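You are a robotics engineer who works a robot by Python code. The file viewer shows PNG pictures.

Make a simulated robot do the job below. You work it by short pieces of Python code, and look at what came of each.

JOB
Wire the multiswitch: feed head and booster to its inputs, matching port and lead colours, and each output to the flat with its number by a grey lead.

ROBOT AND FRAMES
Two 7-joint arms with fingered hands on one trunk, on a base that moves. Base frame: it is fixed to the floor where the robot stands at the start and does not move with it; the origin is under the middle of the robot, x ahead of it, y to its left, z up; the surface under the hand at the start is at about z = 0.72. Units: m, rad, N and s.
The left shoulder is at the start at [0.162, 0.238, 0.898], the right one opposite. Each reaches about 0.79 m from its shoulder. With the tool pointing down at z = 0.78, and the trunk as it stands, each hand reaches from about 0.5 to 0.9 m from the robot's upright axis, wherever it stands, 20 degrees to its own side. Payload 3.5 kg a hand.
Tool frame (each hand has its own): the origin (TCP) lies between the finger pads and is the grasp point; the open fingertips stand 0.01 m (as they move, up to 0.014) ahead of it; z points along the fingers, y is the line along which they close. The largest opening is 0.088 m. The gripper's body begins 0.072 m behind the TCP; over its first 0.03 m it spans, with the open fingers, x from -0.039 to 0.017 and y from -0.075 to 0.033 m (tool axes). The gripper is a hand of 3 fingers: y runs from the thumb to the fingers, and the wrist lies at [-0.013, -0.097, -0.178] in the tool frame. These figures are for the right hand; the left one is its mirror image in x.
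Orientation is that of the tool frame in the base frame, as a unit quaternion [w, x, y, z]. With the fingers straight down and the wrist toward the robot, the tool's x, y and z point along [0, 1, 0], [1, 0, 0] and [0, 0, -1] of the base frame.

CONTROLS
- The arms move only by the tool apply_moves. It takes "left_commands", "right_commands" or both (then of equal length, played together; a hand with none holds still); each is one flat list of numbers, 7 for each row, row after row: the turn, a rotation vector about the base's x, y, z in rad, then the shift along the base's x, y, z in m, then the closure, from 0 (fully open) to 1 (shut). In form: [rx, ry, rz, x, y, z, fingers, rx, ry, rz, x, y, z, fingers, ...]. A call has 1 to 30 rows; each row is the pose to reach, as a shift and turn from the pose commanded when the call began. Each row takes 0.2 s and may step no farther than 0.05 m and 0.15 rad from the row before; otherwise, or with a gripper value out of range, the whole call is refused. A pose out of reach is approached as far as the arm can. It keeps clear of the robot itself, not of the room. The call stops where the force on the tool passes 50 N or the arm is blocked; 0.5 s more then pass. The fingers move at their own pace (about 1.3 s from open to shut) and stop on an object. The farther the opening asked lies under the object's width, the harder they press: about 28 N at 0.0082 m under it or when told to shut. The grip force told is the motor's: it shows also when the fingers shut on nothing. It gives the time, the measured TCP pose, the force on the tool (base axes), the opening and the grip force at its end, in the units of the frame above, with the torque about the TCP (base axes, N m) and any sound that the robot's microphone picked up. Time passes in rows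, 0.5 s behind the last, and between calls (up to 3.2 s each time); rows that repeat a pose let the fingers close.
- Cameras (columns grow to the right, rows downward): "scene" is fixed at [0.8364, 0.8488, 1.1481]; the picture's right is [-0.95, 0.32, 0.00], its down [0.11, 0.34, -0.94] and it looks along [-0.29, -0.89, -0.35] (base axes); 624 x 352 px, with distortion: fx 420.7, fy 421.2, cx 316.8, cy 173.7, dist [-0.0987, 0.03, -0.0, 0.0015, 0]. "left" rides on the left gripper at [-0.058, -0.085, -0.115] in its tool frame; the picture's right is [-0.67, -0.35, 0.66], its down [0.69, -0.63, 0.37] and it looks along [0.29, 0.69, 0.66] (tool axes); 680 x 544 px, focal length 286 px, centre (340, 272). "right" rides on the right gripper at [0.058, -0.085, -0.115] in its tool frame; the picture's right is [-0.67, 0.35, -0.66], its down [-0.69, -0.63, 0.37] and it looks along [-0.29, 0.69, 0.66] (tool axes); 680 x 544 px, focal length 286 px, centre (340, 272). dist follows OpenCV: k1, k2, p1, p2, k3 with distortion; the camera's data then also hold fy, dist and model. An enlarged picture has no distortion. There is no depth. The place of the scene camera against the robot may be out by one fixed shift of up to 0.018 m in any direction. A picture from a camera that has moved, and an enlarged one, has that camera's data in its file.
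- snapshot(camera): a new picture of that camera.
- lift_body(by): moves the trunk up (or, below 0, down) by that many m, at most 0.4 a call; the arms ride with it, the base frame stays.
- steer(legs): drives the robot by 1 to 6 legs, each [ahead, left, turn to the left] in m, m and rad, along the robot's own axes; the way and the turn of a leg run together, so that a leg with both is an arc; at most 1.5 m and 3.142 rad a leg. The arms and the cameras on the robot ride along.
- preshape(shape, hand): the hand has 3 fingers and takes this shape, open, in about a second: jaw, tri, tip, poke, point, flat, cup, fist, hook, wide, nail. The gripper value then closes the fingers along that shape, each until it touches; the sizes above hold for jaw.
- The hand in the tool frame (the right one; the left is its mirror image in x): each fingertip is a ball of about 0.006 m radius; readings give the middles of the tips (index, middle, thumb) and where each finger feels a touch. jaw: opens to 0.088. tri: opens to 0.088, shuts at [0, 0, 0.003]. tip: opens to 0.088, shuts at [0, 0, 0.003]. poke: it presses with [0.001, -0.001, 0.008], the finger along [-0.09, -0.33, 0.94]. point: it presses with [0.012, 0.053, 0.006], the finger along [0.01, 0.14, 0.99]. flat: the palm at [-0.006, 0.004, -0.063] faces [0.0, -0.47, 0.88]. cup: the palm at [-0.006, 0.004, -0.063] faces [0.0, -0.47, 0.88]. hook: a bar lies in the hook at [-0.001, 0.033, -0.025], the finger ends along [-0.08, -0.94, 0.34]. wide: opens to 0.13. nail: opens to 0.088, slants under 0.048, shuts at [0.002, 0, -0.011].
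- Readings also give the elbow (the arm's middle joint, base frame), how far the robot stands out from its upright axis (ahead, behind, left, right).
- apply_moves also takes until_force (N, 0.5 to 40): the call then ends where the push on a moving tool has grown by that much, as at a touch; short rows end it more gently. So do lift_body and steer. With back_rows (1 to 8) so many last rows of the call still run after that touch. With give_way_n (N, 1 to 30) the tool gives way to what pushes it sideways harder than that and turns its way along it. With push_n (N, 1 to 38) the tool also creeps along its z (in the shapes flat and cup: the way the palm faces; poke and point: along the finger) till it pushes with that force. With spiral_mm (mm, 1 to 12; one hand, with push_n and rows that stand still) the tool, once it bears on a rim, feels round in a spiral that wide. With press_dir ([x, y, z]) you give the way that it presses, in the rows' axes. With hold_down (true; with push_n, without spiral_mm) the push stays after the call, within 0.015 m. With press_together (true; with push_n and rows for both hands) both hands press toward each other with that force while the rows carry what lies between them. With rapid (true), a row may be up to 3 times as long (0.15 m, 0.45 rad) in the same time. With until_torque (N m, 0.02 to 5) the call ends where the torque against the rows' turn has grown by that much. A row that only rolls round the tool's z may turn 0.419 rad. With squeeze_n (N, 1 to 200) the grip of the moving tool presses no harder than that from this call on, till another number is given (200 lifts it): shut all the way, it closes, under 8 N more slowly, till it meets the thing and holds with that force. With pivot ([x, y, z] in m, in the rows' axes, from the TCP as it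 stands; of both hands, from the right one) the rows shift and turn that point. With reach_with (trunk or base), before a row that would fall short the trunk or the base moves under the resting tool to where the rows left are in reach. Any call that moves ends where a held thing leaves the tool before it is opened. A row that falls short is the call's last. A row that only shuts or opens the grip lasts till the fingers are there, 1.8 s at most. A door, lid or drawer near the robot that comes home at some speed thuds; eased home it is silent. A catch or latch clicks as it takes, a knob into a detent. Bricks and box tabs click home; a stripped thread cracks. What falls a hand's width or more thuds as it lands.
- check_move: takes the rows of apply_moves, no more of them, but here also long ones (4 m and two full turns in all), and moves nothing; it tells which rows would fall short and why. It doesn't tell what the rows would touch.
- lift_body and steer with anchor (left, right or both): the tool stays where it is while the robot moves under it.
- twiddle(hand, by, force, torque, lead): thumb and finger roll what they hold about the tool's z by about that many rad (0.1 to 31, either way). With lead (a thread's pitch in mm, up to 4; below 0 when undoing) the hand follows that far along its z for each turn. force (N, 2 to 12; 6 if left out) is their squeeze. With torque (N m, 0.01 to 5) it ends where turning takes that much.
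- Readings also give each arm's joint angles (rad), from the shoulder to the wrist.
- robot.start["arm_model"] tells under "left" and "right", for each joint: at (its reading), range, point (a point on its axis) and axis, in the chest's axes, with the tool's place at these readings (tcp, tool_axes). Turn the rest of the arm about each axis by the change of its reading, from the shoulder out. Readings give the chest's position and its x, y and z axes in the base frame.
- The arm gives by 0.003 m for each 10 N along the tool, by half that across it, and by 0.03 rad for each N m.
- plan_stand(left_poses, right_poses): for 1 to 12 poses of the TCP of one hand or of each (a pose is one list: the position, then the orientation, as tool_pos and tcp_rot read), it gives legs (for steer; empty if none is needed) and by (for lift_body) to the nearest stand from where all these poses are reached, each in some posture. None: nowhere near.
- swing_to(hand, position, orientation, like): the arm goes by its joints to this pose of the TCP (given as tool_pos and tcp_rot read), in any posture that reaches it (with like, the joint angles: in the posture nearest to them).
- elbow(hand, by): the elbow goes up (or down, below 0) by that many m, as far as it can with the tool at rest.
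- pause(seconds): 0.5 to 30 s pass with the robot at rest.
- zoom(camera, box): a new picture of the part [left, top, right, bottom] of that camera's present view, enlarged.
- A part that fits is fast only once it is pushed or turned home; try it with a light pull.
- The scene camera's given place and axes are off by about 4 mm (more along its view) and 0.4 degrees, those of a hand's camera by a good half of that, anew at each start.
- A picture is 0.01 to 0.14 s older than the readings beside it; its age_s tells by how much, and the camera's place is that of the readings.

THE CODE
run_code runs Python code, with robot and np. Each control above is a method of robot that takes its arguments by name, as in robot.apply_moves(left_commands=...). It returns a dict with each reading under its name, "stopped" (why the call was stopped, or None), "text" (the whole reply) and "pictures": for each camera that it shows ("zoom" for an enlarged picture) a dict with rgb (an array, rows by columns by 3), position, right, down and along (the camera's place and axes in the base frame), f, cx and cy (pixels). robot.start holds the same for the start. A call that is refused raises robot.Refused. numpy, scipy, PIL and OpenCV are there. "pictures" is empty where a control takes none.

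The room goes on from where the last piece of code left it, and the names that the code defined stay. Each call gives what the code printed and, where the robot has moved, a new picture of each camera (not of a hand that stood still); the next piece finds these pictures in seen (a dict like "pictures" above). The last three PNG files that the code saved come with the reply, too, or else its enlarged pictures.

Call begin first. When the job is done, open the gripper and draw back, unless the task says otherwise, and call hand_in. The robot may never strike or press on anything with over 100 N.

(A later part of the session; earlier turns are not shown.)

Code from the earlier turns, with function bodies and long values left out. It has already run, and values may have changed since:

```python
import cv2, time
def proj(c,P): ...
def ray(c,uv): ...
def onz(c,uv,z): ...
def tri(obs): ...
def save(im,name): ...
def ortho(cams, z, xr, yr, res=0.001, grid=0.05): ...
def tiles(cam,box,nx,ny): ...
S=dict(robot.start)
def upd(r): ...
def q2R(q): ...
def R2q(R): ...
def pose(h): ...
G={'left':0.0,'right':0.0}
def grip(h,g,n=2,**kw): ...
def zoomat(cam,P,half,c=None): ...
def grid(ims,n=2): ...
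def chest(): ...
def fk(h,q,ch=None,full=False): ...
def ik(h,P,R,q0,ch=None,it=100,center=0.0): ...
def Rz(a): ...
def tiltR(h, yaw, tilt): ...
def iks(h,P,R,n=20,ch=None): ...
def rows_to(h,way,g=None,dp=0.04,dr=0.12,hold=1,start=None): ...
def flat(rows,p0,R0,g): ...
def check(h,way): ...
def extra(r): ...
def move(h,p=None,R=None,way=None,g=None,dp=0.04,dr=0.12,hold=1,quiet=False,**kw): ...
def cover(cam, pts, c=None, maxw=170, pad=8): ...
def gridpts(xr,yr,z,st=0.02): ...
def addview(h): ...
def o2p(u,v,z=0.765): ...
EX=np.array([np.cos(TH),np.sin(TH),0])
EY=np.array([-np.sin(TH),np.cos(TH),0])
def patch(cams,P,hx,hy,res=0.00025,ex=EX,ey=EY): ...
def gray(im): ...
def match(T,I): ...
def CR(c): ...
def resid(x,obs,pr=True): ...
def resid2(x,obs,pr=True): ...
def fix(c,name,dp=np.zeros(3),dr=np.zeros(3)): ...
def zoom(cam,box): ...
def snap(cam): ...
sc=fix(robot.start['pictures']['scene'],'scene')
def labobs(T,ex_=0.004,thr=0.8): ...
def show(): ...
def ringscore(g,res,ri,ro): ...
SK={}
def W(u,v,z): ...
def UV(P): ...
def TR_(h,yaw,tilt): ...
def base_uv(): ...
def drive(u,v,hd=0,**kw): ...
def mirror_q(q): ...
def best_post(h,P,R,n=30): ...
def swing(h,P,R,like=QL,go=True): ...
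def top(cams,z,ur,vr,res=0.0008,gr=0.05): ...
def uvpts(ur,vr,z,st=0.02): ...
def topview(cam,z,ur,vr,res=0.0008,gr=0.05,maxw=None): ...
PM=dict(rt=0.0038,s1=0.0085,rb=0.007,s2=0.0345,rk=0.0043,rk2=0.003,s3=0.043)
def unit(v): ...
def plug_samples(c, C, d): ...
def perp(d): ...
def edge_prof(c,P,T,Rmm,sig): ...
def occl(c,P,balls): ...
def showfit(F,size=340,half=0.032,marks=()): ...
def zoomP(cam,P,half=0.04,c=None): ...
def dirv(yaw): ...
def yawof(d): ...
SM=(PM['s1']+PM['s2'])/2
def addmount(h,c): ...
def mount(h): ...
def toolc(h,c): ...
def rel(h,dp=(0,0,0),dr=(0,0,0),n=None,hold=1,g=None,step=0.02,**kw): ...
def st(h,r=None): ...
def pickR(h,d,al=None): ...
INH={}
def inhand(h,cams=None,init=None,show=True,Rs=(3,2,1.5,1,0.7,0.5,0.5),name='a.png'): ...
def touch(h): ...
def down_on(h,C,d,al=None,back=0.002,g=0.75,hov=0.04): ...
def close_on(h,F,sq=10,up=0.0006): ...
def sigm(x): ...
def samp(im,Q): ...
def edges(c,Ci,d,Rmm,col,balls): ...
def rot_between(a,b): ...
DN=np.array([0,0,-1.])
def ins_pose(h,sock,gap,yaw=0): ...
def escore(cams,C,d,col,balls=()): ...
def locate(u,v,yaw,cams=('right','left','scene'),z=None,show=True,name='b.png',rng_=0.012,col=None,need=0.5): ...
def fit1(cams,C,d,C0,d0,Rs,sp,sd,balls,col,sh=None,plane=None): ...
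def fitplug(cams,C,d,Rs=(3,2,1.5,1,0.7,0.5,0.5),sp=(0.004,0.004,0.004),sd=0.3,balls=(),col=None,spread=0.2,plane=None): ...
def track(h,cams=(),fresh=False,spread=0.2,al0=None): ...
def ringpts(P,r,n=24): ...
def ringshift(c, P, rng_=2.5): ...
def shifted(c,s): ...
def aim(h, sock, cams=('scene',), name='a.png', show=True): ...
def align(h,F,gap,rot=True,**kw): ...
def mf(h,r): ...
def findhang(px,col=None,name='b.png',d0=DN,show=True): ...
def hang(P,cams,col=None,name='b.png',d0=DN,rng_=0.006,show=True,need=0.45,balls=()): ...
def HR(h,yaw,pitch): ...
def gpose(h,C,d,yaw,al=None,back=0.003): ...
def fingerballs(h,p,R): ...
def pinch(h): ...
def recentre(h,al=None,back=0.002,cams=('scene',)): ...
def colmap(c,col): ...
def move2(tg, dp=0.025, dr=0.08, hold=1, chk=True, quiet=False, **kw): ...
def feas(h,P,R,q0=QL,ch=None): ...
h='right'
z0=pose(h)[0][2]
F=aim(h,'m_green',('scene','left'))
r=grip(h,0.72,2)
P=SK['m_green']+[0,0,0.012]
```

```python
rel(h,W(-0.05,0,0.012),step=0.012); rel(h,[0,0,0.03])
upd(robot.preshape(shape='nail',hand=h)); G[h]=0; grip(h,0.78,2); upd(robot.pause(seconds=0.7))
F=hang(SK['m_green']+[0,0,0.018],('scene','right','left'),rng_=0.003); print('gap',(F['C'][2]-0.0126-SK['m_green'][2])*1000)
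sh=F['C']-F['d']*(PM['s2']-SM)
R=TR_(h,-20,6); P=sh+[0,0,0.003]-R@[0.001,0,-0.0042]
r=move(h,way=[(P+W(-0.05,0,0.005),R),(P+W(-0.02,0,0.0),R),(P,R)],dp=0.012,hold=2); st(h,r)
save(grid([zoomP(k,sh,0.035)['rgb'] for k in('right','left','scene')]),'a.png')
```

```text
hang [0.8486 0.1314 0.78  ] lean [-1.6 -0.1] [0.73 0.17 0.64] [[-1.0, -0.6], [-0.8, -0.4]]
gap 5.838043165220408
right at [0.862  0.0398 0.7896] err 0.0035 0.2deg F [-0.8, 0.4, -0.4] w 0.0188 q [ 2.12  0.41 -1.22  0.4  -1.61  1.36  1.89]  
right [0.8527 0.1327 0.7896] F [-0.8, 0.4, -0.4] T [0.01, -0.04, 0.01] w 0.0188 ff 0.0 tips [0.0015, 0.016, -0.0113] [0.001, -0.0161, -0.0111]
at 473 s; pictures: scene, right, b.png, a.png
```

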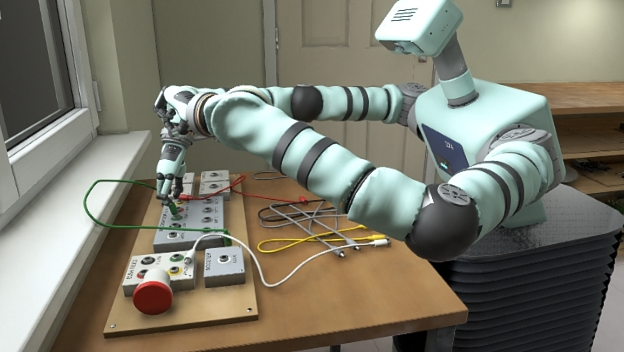

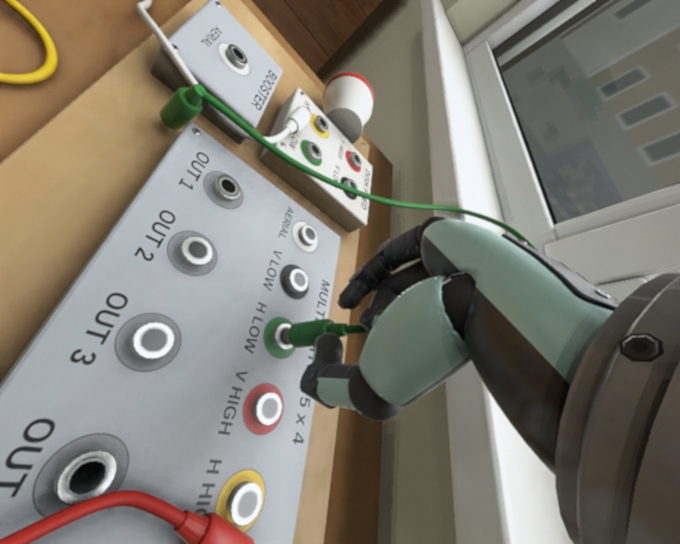

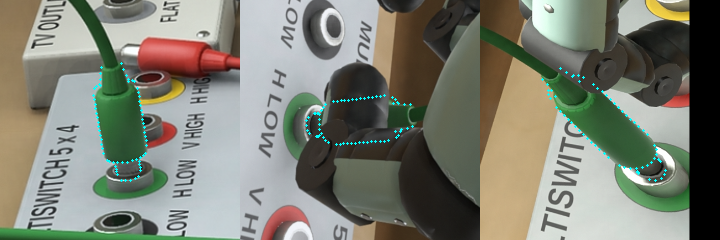

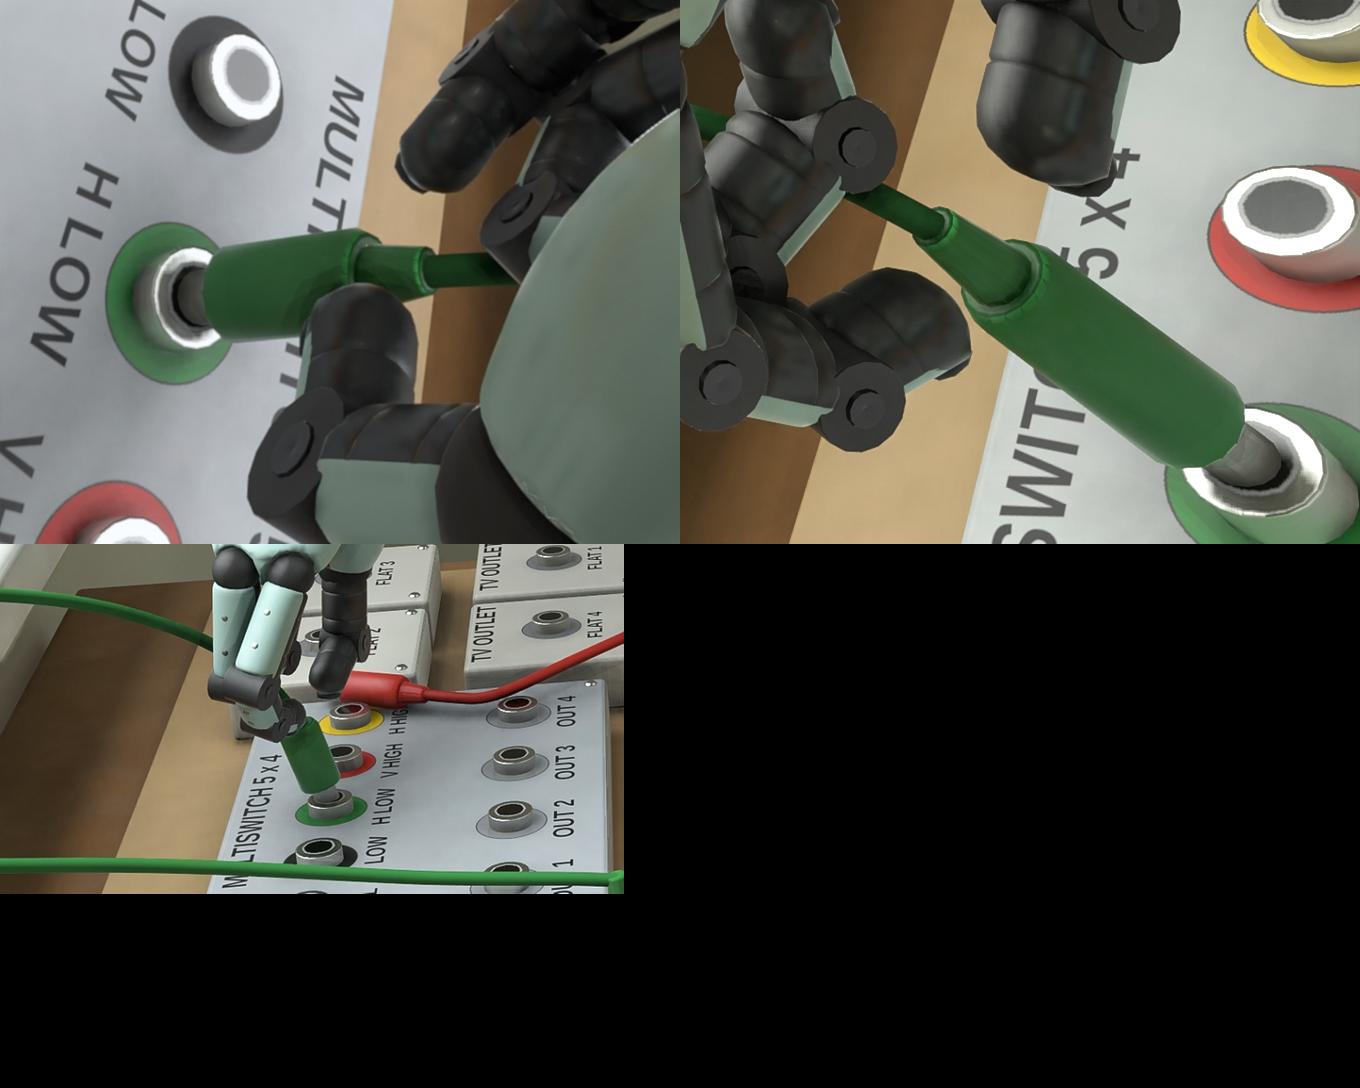

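```python
rel(h,W(-0.05,0,0.0),step=0.008); rel(h,[0,0,0.03])
upd(robot.preshape(shape='tip',hand=h)); G[h]=0
R=TR_(h,-10,35); move(h,SK['m_green']+W(-0.05,0,0.045),R,g=0.76); upd(robot.pause(seconds=0.7))
F=hang(SK['m_green']+[0,0,0.018],('scene','right','left'),rng_=0.006); print('gap',(F['C'][2]-0.0126-SK['m_green'][2])*1000)
```

```text
right at [0.8066 0.0442 0.8062] err 0.0010 0.4deg F [0.7, 0.1, -0.4] w 0.0186 q [ 2.02  0.85 -1.29  1.5  -2.09  0.94  2.52]  
hang [0.8528 0.1322 0.7798] lean [-13.2  -1.9] [0.75 0.28 0.76] [[-0.3, -0.9], [-0.9, -0.8]]
gap 5.578809996458545
at 479 s; pictures: scene, right, b.png
```

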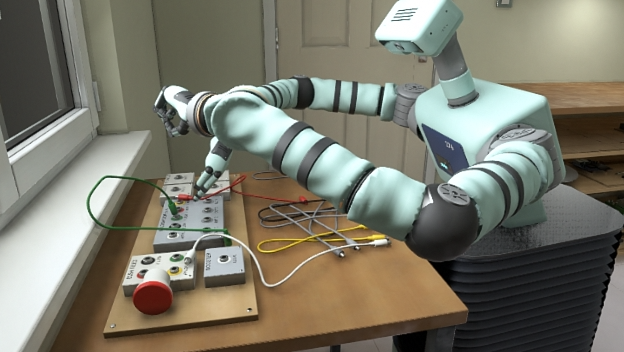

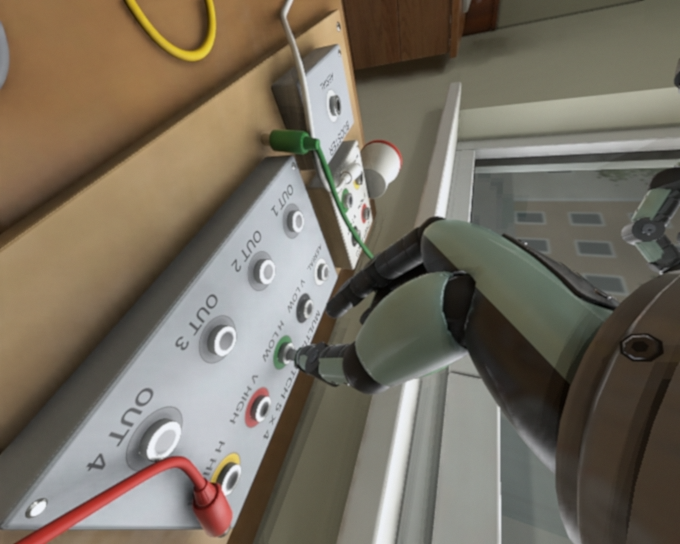

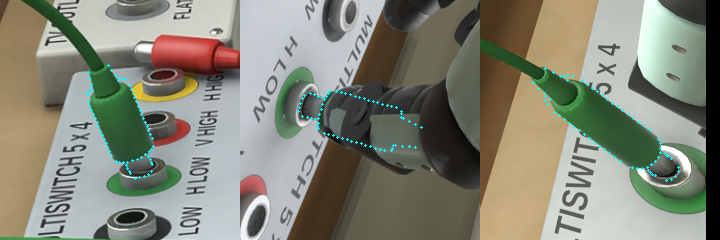

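```python
bp=F['C']-F['d']*(PM['s2']-SM+0.006); P=bp-R@[0,0,0.003]
r=move(h,way=[(P+W(-0.02,0,0.002),R),(P,R)],dp=0.012,hold=2)
grip(h,0.86,2); r=grip(h,0.95,2); upd(robot.pause(seconds=0.5)); st(h,r); print(touch(h))
def plugstate(sock,cams=('scene','left'),h='right',show=None,d0=DN):
    c0=snap(h); p,Rt=toolc(h,c0)
    F=hang(SK[sock]+[0,0,0.016],tuple(cams)+(h,),rng_=0.003,balls=fingerballs(h,p,Rt),need=0.1,show=False,d0=d0)
    F['gap']=(F['C']+F['d']*(SM-PM['s1']))[2]-SK[sock][2]; F['pin']=p+Rt@pinch(h); print('gap %.1f'%(F['gap']*1000),'pinch-sock',(UV(F['pin']-SK[sock])*1000).round(1))
    if show: save(showfit(F,360,0.032),show)
    return F
F=plugstate('m_green',show='c.png',d0=F['d'])
top_=F['C']-F['d']*(PM['s2']-SM+0.005); e=(SK['m_green']-top_)*[1,1,0]
rel(h,e,step=0.003); F=plugstate('m_green',show='b.png')
z0=pose(h)[0][2]
for i in range(14):
    r=rel(h,[0,0,-0.0015],hold=2); 
    print(i,round((pose(h)[0][2]-z0)*1000,1),mf(h,r),S[h+'_gripper_width'],S[h+'_finger_force'],extra(r))
    f=mf(h,r)
    if r['stopped'] or f[2]>16 or np.hypot(f[0],f[1])>5: break
F=plugstate('m_green',show='a.png')
```

```text
right at [0.8669 0.039  0.7995] err 0.0025 0.3deg F [0.5, -1.4, -1.0] w 0.0181 q [ 2.02  0.7  -1.26  1.13 -1.92  0.92  2.22]  
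right [0.8575 0.1323 0.7994] F [-0.3, -0.1, 0.2] T [0.01, 0.02, -0.01] w 0.0059 ff 0.0 tips [0.0015, 0.0075, 0.0035] [0.0002, -0.0092, 0.0015]  
[None, [-0.0052, 0.0147, 0.0021], None]
hang [0.8497 0.1346 0.7814] lean [-5.2 -7.8] [0.68 0.72 0.62] [[-0.8, -1.0], [-0.9, -1.3]]
gap 7.4 pinch-sock [ 8.4  1.2 34.9]
hang [0.8498 0.1346 0.7817] lean [-5.6 -7.5] [0.68 0.72 0.63] [[-0.8, -1.0], [-1.0, -1.4]]
gap 7.6 pinch-sock [ 8.   1.9 35.3]
0 -1.4 [0.0, 0.0, 0.27] 0.0059 0.0 
1 -1.6 [0.28, 0.43, 0.76] 0.0054 0.1 
2 -4.1 [0.54, 0.9, 1.59] 0.0047 0.1 
3 -4.6 [0.39, 0.21, 1.8] 0.0041 0.1 
4 -6.7 [0.85, 0.6, 1.92] 0.005 0.1 
5 -7.6 [0.33, 0.42, 1.81] 0.0037 0.0 
6 -10.1 [0.69, 0.56, 1.77] 0.0037 0.0 
7 -9.3 [1.1, 0.44, 2.62] 0.0038 0.1 
8 -11.3 [0.61, 0.64, 2.28] 0.0036 0.0 
9 -13.8 [0.49, 0.31, 3.07] 0.0054 0.0 
10 -14.1 [0.79, 0.5, 3.46] 0.0046 0.0 
11 -16.5 [0.67, 0.69, 4.37] 0.0046 0.0 
12 -16.4 [0.67, 0.52, 4.97] 0.0046 0.0 
13 -16.9 [0.68, 0.66, 5.8] 0.0047 0.1 
hang [0.8478 0.1338 0.7802] lean [ 0.8 -8.2] [0.48 0.46 0.5 ] [[-0.3, -0.4], [0.1, -0.1]]
gap 6.1 pinch-sock [10.7 -0.4 16.7]
at 496 s; pictures: scene, right, c.png, b.png, a.png
```

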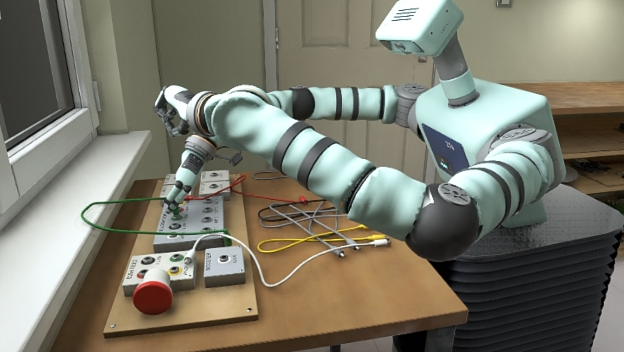

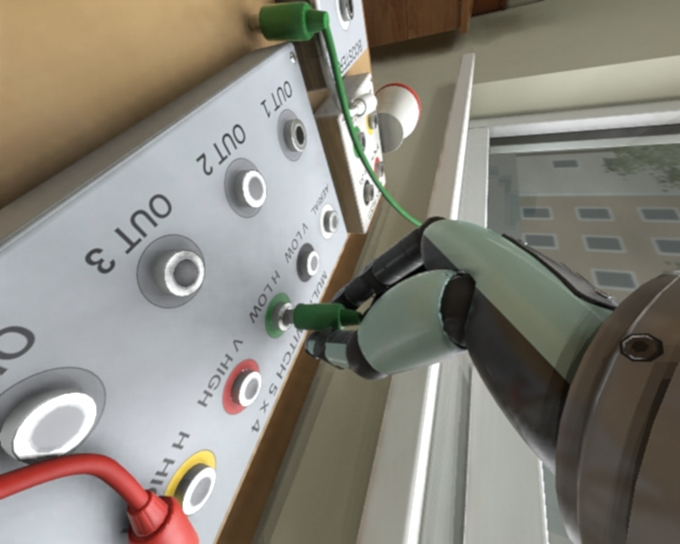

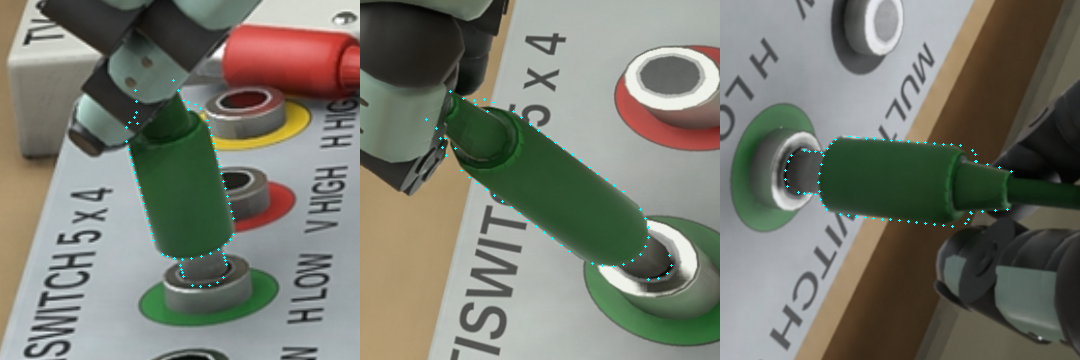

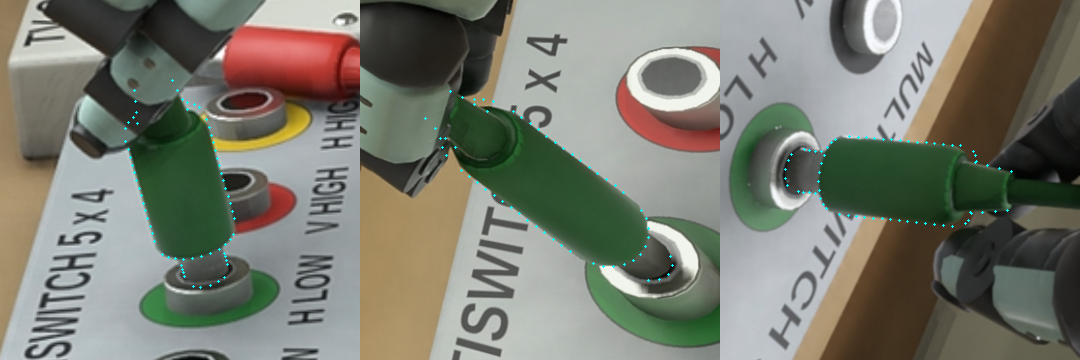

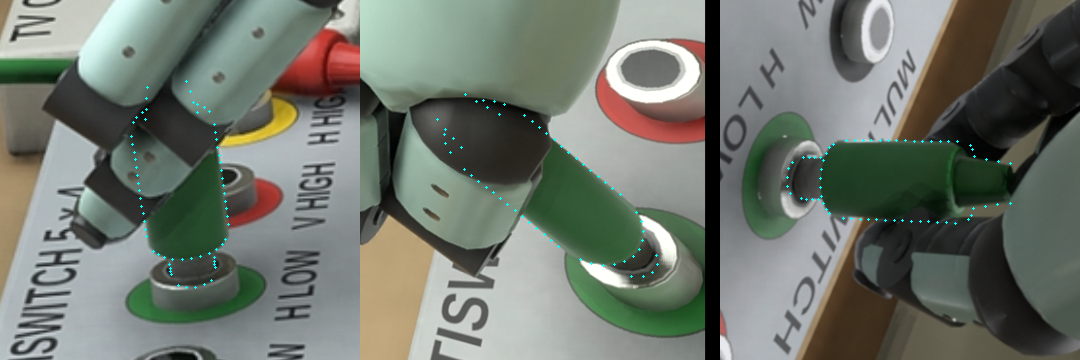

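```python
rel(h,[0,0,0.016],step=0.006); grip(h,0.74,2); rel(h,W(-0.05,0,0.005),step=0.008); rel(h,[0,0,0.03])
upd(robot.preshape(shape='tri',hand=h)); G[h]=0
R=TR_(h,-20,4); move(h,SK['m_green']+W(-0.045,0.01,0.035),R,g=0.7); upd(robot.pause(seconds=0.7))
F=hang(SK['m_green']+[0,0,0.018],('scene','right','left'),rng_=0.006); print('gap',(F['C'][2]-0.0126-SK['m_green'][2])*1000)
```

```text
right at [0.8136 0.0549 0.7983] err 0.0020 0.1deg F [0.3, 0.2, 0.4] w 0.0261 q [ 2.05  0.64 -1.2   0.96 -1.7   1.29  2.27]  
hang [0.8447 0.1341 0.7849] lean [ 2.5 15.9] [0.09 0.01 0.27] [[-0.2, -0.2], [-0.2, -0.5]]
Traceback (most recent call last):
  File "code61", line 5, in <module>
    F=hang(SK['m_green']+[0,0,0.018],('scene','right','left'),rng_=0.006); print('gap',(F['C'][2]-0.0126-SK['m_green'][2])*1000)
  File "code46", line 18, in hang
    assert F['q'].max()>need,'poor fit'
           ^^^^^^^^^^^^^^^^^
AssertionError: poor fit
at 504 s; pictures: scene, right, b.png
```

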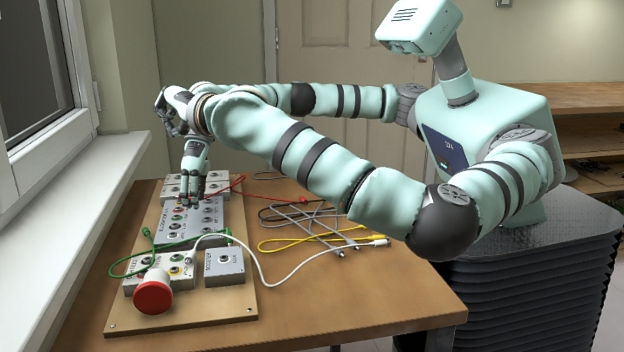

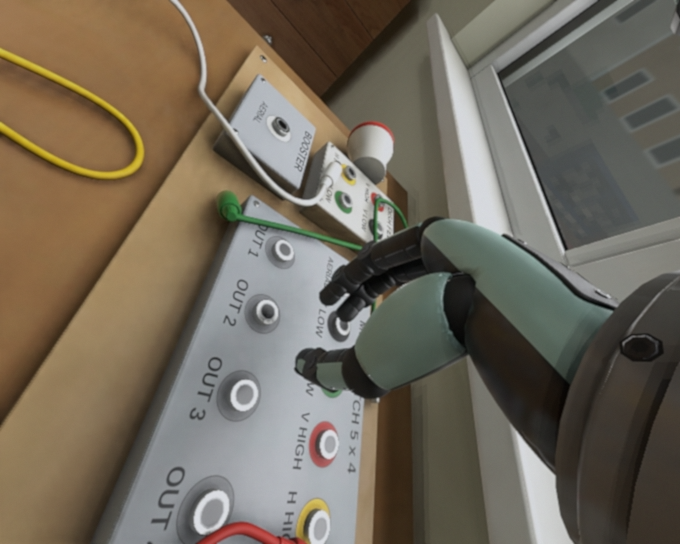

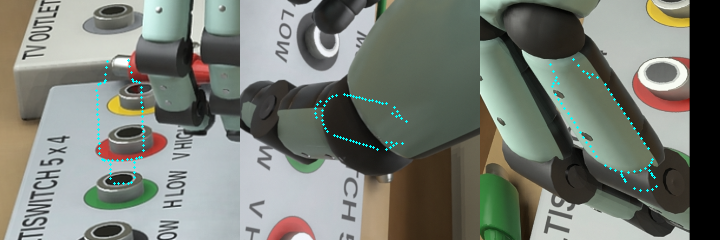

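```python
rel('right',[0,0,0.06],step=0.03)
grip('left',0.5,2,squeeze_n=200)
move2({'right':[(W(0.66,-0.14,0.95),TR_('right',-20,5))],'left':[(W(0.66,0.30,0.98),TR_('left',25,10))]},dp=0.04,dr=0.12)
def maskvol(TT,col,Q):
    out=[]
    for T in TT:
        val=np.full(len(Q),np.nan); best=np.zeros(len(Q))
        for c in T:
            uv=proj(c,Q); hh,ww=c['rgb'].shape[:2]; ok=(uv[:,0]>0)&(uv[:,0]<ww-1)&(uv[:,1]>0)&(uv[:,1]<hh-1)&(c['f']>best+1)&((Q-c['position'])@c['along']>0.03)
            if not ok.any(): continue
            key='_m'+col
            if key not in c: c[key]=cv2.dilate(colmap(c,col),np.ones((3,3),np.uint8))
            val[ok]=c[key][uv[ok,1].astype(int),uv[ok,0].astype(int)]; best[ok]=c['f']
        out.append(val)
    return np.array(out)
def carve(col,ur,vr,zr,cams=('scene','right','left'),st_=0.002,need=None):
    pts=uvpts(ur,vr,zr[0],0.03)+uvpts(ur,vr,zr[1],0.03)
    TT=[cover(k,pts,maxw=208 if k=='scene' else 300) for k in cams]
    U,V,Z=np.meshgrid(np.arange(*ur,st_),np.arange(*vr,st_),np.arange(*zr,st_),indexing='ij'); Q=U.ravel()[:,None]*EX+V.ravel()[:,None]*EY+Z.ravel()[:,None]*[0,0,1.]
    m=maskvol(TT[:1],col,Q)[0]>0.5; Q=Q[m]; M=maskvol(TT,col,Q); k=(M>0.5).sum(0)>=(need or len(cams))
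    return Q[k],TT
def showcloud(Q,TT,ur,vr,k=1,name='a.png',res=0.0008):
    im=top(TT[k],0.725,ur,vr,res,0.05)//2; u=Q@EX; v=Q@EY
    for i in np.argsort(Q[:,2]):
        cc=cv2.applyColorMap(np.uint8([[np.clip((Q[i,2]-0.72)/0.1*255,0,255)]]),cv2.COLORMAP_JET)[0,0][::-1]
        cv2.circle(im,(int((vr[1]-v[i])/res),int((ur[1]-u[i])/res)),1,tuple(int(x) for x in cc),-1)
    save(im,name)
def cordat(Q,u,v,z=None,r=0.013):
    q=np.c_[Q@EX,Q@EY,Q[:,2]]; dd=np.hypot(q[:,0]-u,q[:,1]-v) if z is None else np.linalg.norm(q-[u,v,z],axis=1)
    P=Q[dd.argmin()]
    for i in range(3): N=Q[np.linalg.norm(Q-P,axis=1)<r]; t=np.linalg.svd(N-N.mean(0))[2][0]; m=N.mean(0); P=m+t*((P-m)@t)
    print('cord',UV(P),UV(t).round(2),len(N)); return P,t
ur,vr=(0.52,0.90),(-0.14,0.12)
Q,TT=carve('red',ur,vr,(0.72,0.84)); print(len(Q)); showcloud(Q,TT,ur,vr,res=0.0006)
```

```text
right [ 0.6607 -0.1399  0.9524] err 0.0025 0.3 F [0.4, 0.3, -0.3] q [ 2.1   1.59 -1.09  1.59 -1.48  1.69  2.  ]
left [0.6615 0.2998 0.9776] err 0.0028 0.3 F [0.0, 0.1, -0.2] q [ 2.22  1.38 -1.05  1.71 -1.67  1.61  2.43]
4616
at 509 s; pictures: scene, right, left, a.png
```

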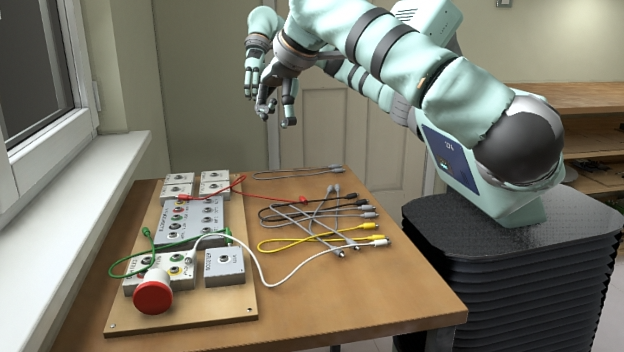

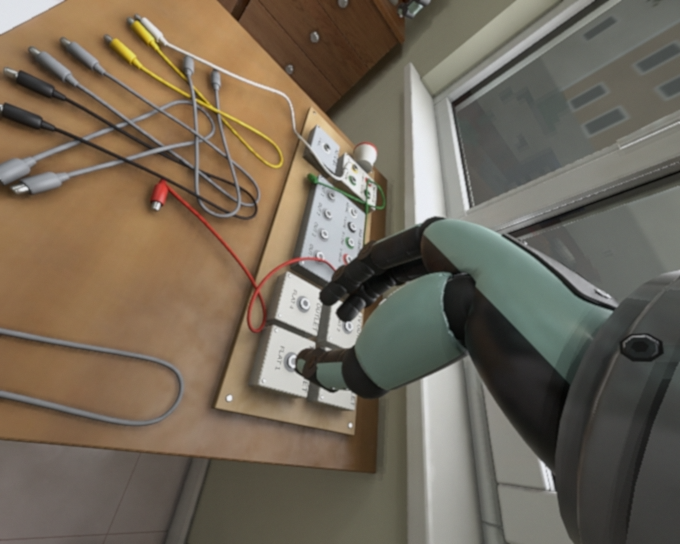

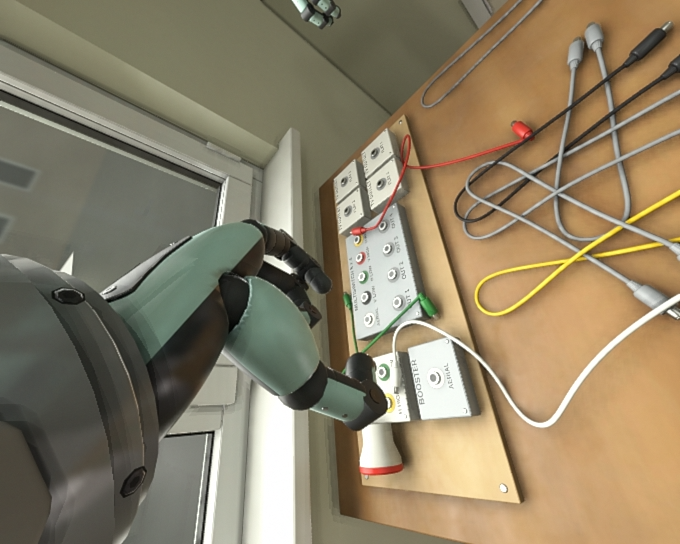

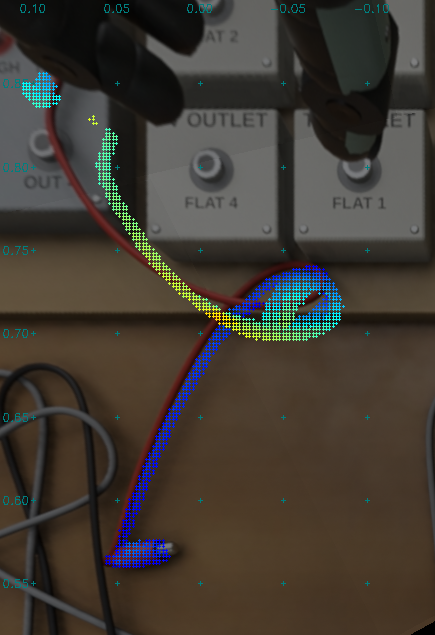

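```python
P,t=cordat(Q,0.702,-0.038,0.778)
def cage(h,P,R,depth=0.013,g0=0.62,appr=0.05):
    if abs(G[h]-g0)>0.01: grip(h,g0,2,squeeze_n=200)
    T=P+R[:,2]*depth
    move2({h:[(T-R[:,2]*appr,R)]},dp=0.04,dr=0.12,quiet=True)
    r=move(h,T,R,dp=0.012,until_force=4,quiet=True); assert not r['stopped']
    grip(h,0.85,2); r=grip(h,1.0,2,squeeze_n=6); st(h,r)
h='right'; cage(h,P,TR_(h,-48,5))
ims=[zoomP(k,P,0.05)['rgb'] for k in ('right','scene')]
r=move(h,way=[(W(0.69,-0.04,0.83),HR(h,-40,10))],dp=0.012); st(h,r)
ims+=[zoomP(k,pose(h)[0],0.05)['rgb'] for k in ('right','scene')]
save(grid([i[:350] for i in ims]),'a.png')
```

```text
cord [ 0.702  -0.0348  0.7698] [-0.13 -0.95 -0.29] 253
right [ 0.7045 -0.035   0.7573] F [-0.1, -0.3, 0.5] T [-0.01, -0.01, -0.03] w 0.0097 ff 6.6 tips [0.0063, 0.0089, 0.0016] [-0.0004, -0.0047, 0.0003]  
right at [ 0.6822 -0.1163  0.8311] err 0.0024 0.4deg F [0.2, -0.6, 0.2] w 0.0079 q [ 1.43  1.32 -0.56  1.91 -1.93  1.28  2.83]  
right [ 0.6908 -0.0419  0.8311] F [0.2, -0.6, 0.2] T [-0.01, 0.02, -0.01] w 0.0079 ff 6.0 tips [0.0074, 0.008, 0.0031] [0.0011, -0.0055, 0.0014]
at 518 s; pictures: scene, right, a.png
```

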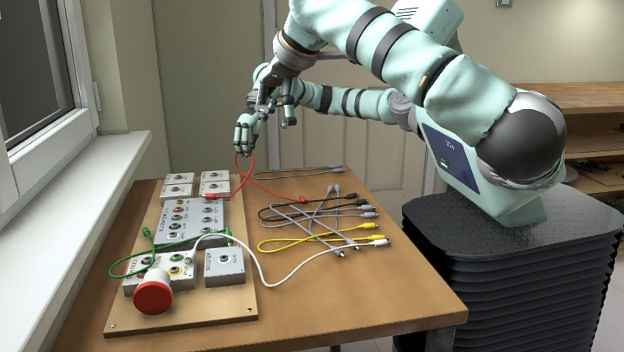

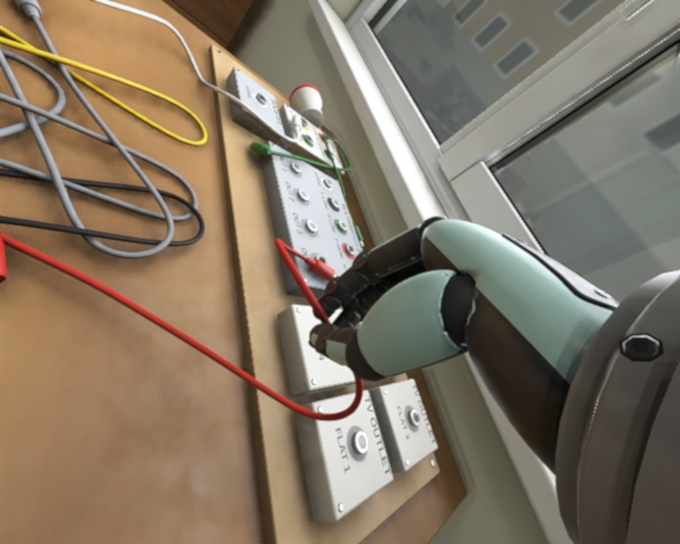

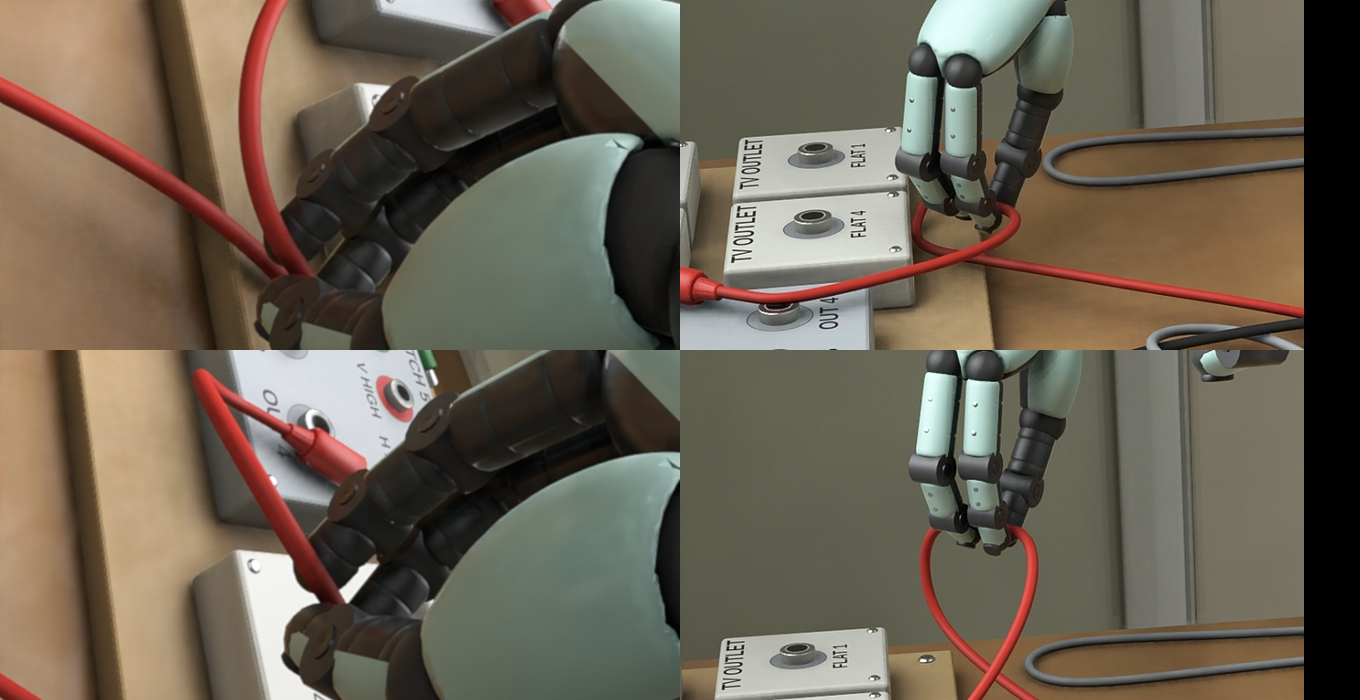

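```python
move2({h:[(W(0.67,-0.04,0.92),HR(h,-30,20)),(W(0.66,-0.02,1.10),HR(h,-15,45))]},dp=0.012); upd(robot.pause(seconds=3)); st(h)
save(zoomP(h,pose(h)[0],0.04)['rgb'],'a.png')
```

```text
right [ 0.6603 -0.0188  1.0998] err 0.0013 0.5 F [1.1, -0.5, 0.7] q [ 1.71  1.18 -0.22  1.54 -1.37  1.39  2.37]
right [ 0.6603 -0.019   1.0996] F [0.7, 0.2, -0.7] T [0.0, -0.01, -0.01] w 0.0078 ff 6.3 tips [0.0074, 0.008, 0.0031] [0.0011, -0.0055, 0.0014]
at 527 s; pictures: scene, right, a.png
```

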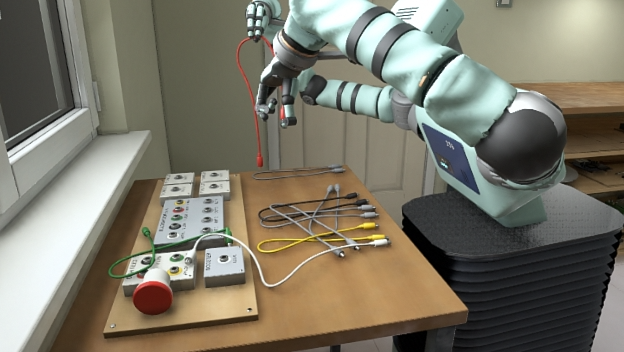

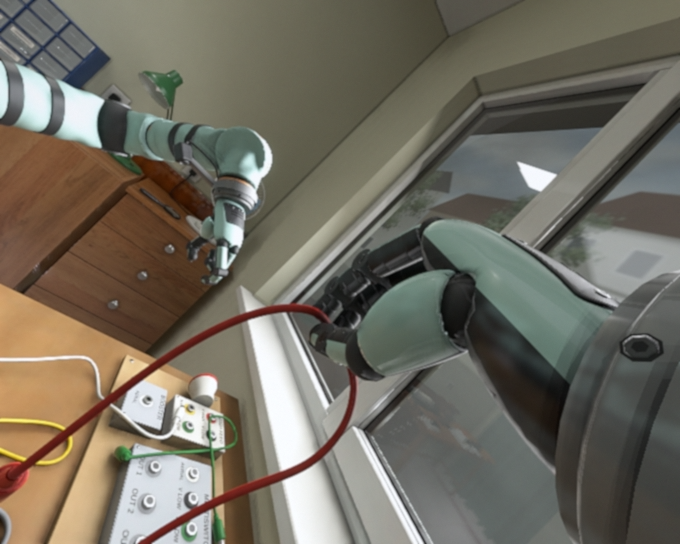

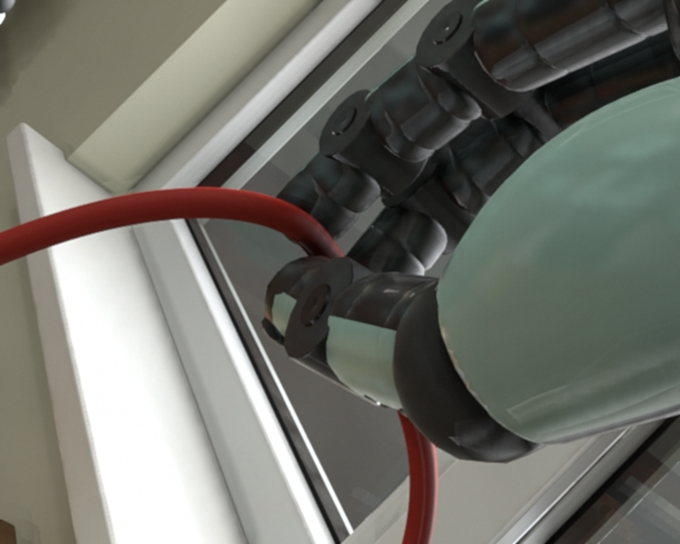

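```python
COL='red'; grip('left',0,2); upd(robot.preshape(shape='tri',hand='left')); G['left']=0
move2({'left':[(W(0.58,0.24,0.92),TR_('left',10,25))],'right':[(W(0.72,0.05,1.10),HR('right',-20,50))]},dp=0.015); grip('left',0.6,2); upd(robot.pause(seconds=2))
def findplugs(col,ur,vr,zr,cams=('scene','right','left'),need=2):
    from scipy import ndimage as ndi
    Q,TT=carve(col,ur,vr,zr,cams,need=need); return Q,TT
save(snap('left')['rgb'],'a.png')
```

```text
left [0.5793 0.2396 0.9204] err 0.0009 0.3 F [-0.7, 0.2, 0.3] q [ 2.11  1.44 -0.97  2.24 -1.77  1.32  2.65]
right [0.7186 0.0507 1.0987] err 0.0020 0.3 F [0.5, -0.8, -0.1] q [ 1.8   1.   -0.34  1.46 -1.51  1.15  2.48]
at 539 s; pictures: scene, right, left, a.png
```

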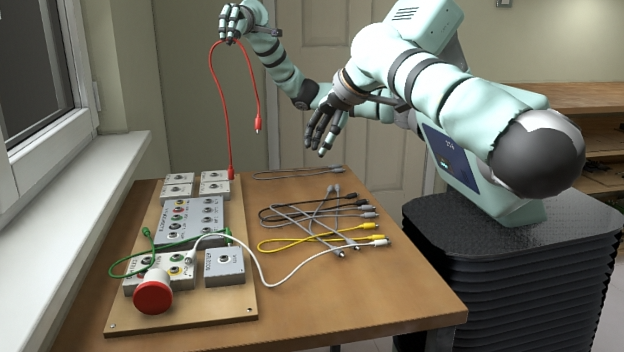

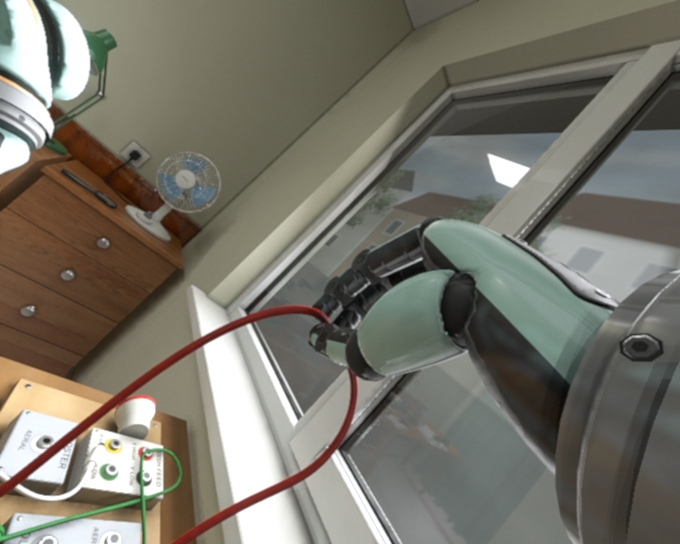

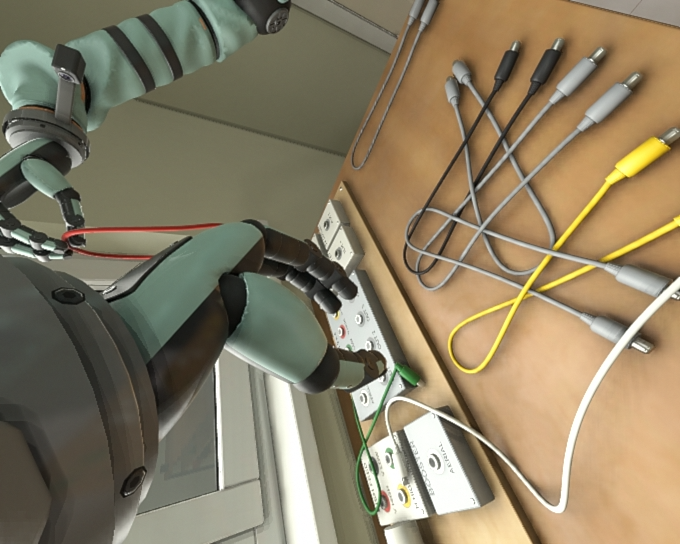

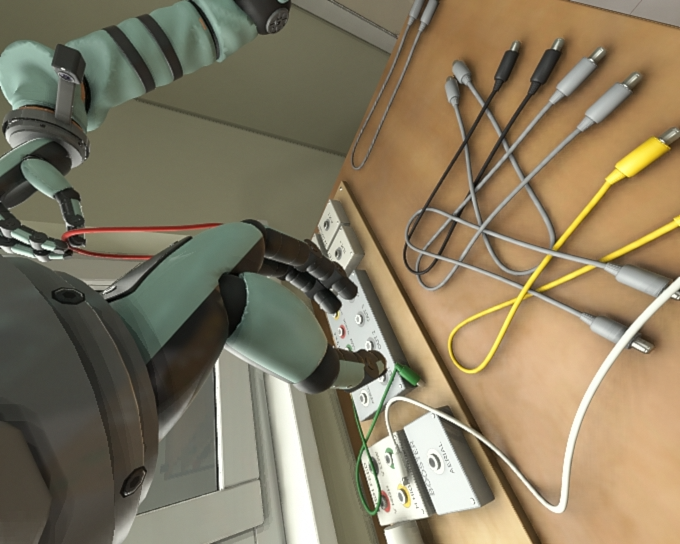

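```python
def other(h): return 'left' if h=='right' else 'right'
AG=25
def sight(h,px,yaw,go=True,name='b.png',span=0.05):
    ph,Rh=pose(other(h)); n=unit(np.cross(Rh[:,0],[0,0,1.])); d=ray(sc,px); t0=((ph-sc['position'])@n)/(d@n); P=sc['position']+d*t0
    R=TR_(h,yaw,AG); fw=unit(R[:,2]*[1,1,0])
    if go: move2({h:[(P-fw*0.075+[0,0,0.03],R)]},dp=0.035,dr=0.12,quiet=True); upd(robot.pause(seconds=0.5))
    c0=snap(h); p,Rt=toolc(h,c0); balls=fingerballs(h,p,Rt)
    F=hang(P,('scene',),show=False,need=0.2); d=unit(F['C']-sc['position'])
    cw=zoomP(h,P,0.09,c=c0); ts=np.arange(-span,span,0.0015)
    s=[escore([cw],F['C']+d*t,F['d'],COL,balls) for t in ts]; P=F['C']+d*ts[int(np.argmax(s))]
    return hang(P,('scene',h),rng_=0.003,d0=F['d'],balls=balls,name=name,need=0.3)
def groove(h,F,yaw,back=0.004,gs=(0.80,0.87,0.91,0.94),name='a.png'):
    P,R=gpose(h,F['C'],F['d'],yaw,back=back); fw=unit(R[:,2]*[1,1,0])
    move2({h:[(P-fw*0.04,R),(P,R)]},dp=0.015,quiet=True); upd(robot.pause(seconds=0.5))
    recentre(h,back=back)
    grip(h,gs[0],2); upd(robot.pause(seconds=0.5)); recentre(h,back=back)
    for g in gs[1:]: grip(h,g,2,squeeze_n=200)
    upd(robot.pause(seconds=2)); F=track(h,('scene',)); print(S[h+'_fingertips']); save(showfit(F,300,0.032),name); return F
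h='left'; F=sight(h,(258,123),10)
F=groove(h,F,10)
```

```text
hang [0.6687 0.0718 0.9288] lean [ 5.  17.9] [0.78] []
hang [0.6688 0.0779 0.9306] lean [ 4.9 23.8] [0.7  0.75] [[-0.2, -0.0]]
hang [0.6684 0.0783 0.9291] lean [ 4.6 23.7] [0.82 0.74] [[-0.7, -1.4]]
off [-1.6  1.5  0.9]
hang [0.6697 0.0771 0.93  ] lean [ 4.7 23.6] [0.78 0.67] [[-0.0, -0.3]]
off [1.8 1.6 0.7]
t 561.2 C [-4.4  1.4  3.3] alpha 18.4 side -6.5 e 3.1 tilt 33.8 [0.81 0.63] w 0.0086 ff 7.9 [[-0.0072, 0.0078, 0.0037], [0.0033, 0.0061, -0.0004], [-0.0021, -0.0053, 0.0022]]
[[-0.0076, 0.01, 0.0028], [0.0079, 0.007, 0.0015], [-0.0014, -0.009, 0.0014]]
at 561 s; pictures: scene, left, b.png, a.png
```

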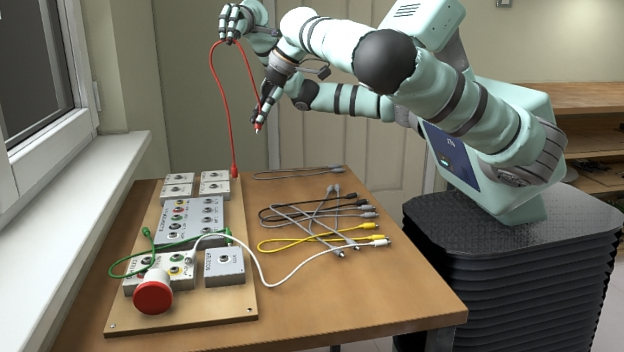

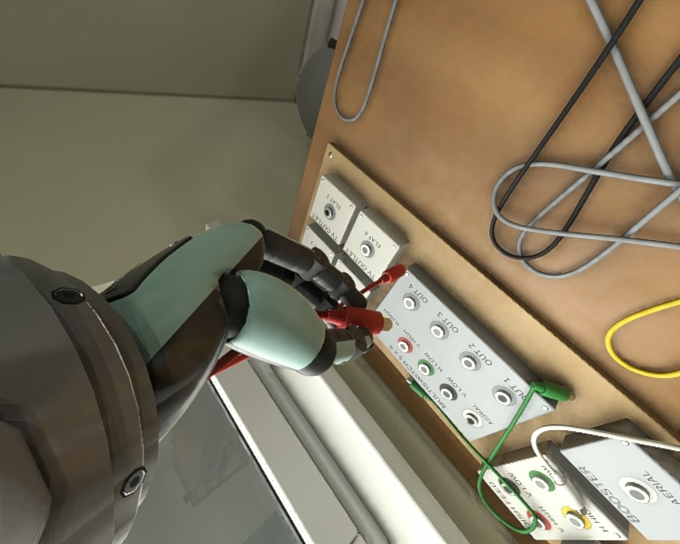

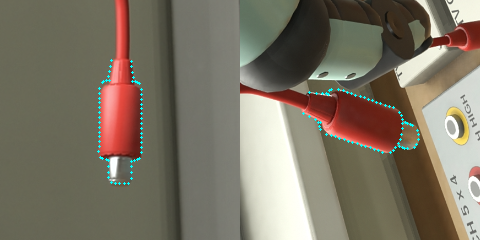

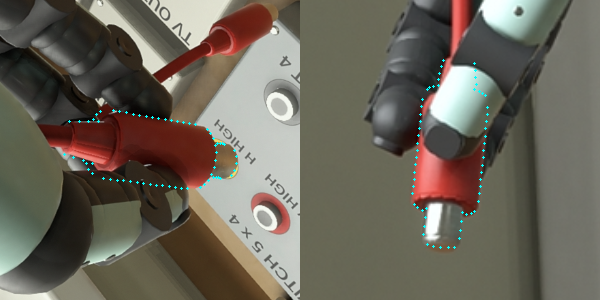

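```python
upd(robot.pause(seconds=3)); F=track(h,('scene',)); print(S[h+'_fingertips'])
grip(h,0.82,2); upd(robot.pause(seconds=1)); F=track(h,('scene',)); print(S[h+'_fingertips'])
p,R=pose(h); al=np.radians(F['al']); nrm=R@np.array([-np.cos(al),0,-np.sin(al)])
rel(h,nrm*(F['e']+0.0008)+R[:,1]*INH[h][0][1]); upd(robot.pause(seconds=0.5)); F=track(h,('scene',))
ims=[]
for g in (0.86,0.89,0.92,0.95):
    grip(h,g,2); upd(robot.pause(seconds=1)); F=track(h,('scene',)); print(S[h+'_fingertips']); ims.append(showfit(F,260,0.03))
save(grid(ims),'a.png')
```

```text
t 567.6 C [-4.3  1.3  3.6] alpha 16.5 side -8.9 e 3.8 tilt 36.7 [0.81 0.59] w 0.0076 ff 8.2 [[-0.0072, 0.0067, 0.0028], [0.0029, 0.0054, -0.0006], [-0.0005, -0.005, 0.0013]]
[[-0.008, 0.0111, 0.004], [0.0079, 0.007, 0.0015], [0.0, -0.0091, 0.0023]]
t 570.8 C [-2.3 -0.3  6.8] alpha 24.2 side -1.3 e 0.5 tilt 26.6 [0.55 0.04] w 0.0151 ff 0.1 [[-0.0072, 0.0067, 0.0028], [0.0029, 0.0054, -0.0006], [-0.0005, -0.005, 0.0013]]
[[-0.008, 0.0142, 0.0037], [0.0078, 0.015, 0.0029], [0.0003, -0.0141, 0.0021]]
t 571.8 C [ 1.3 -0.1 10.1] alpha 29.2 side -3.5 e -4.6 tilt 27.2 [0.79 0.23] w 0.0151 ff 0.0 [[-0.0072, 0.0067, 0.0028], [0.0029, 0.0054, -0.0006], [-0.0005, -0.005, 0.0013]]
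t 574.5 C [-1.2  0.3  9.1] alpha 26.3 side -0.5 e -1.2 tilt 25.0 [0.78 0.68] w 0.0121 ff 0.0 [[-0.0072, 0.0067, 0.0028], [0.0029, 0.0054, -0.0006], [-0.0005, -0.005, 0.0013]]
[[-0.0072, 0.0119, 0.0044], [0.0077, 0.0118, 0.0031], [0.0007, -0.0137, 0.0022]]
t 576.6 C [-0.9 -0.1  9.5] alpha 24.7 side 1.8 e -1.9 tilt 23.4 [0.82 0.68] w 0.0073 ff 0.4 [None, [0.0066, 0.0057, 0.0022], [0.0013, -0.0073, 0.0038]]
[[-0.007, 0.0096, 0.0033], [0.0072, 0.0113, 0.0037], [-0.0001, -0.0132, 0.0027]]
t 578.4 C [-0.8 -0.3  9.6] alpha 24.5 side -0.1 e -1.9 tilt 25.2 [0.82 0.69] w 0.0085 ff 0.1 [None, [0.0058, 0.0062, 0.0028], [0.003, -0.0074, 0.003]]
[[-0.007, 0.0096, 0.0033], [0.0074, 0.0109, 0.0039], [-0.0001, -0.0132, 0.0027]]
t 580.5 C [0.4 0.7 9.3] alpha 19.4 side -0.7 e -2.8 tilt 28.1 [0.8  0.71] w 0.0075 ff 10.4 [[-0.0027, 0.004, 0.0049], [0.0058, 0.0073, 0.0029], [0.001, -0.0049, 0.0029]]
[[-0.0072, 0.0058, 0.0029], [0.0073, 0.0109, 0.0027], [-0.0004, -0.0091, 0.0022]]
at 580 s; pictures: scene, a.png
```

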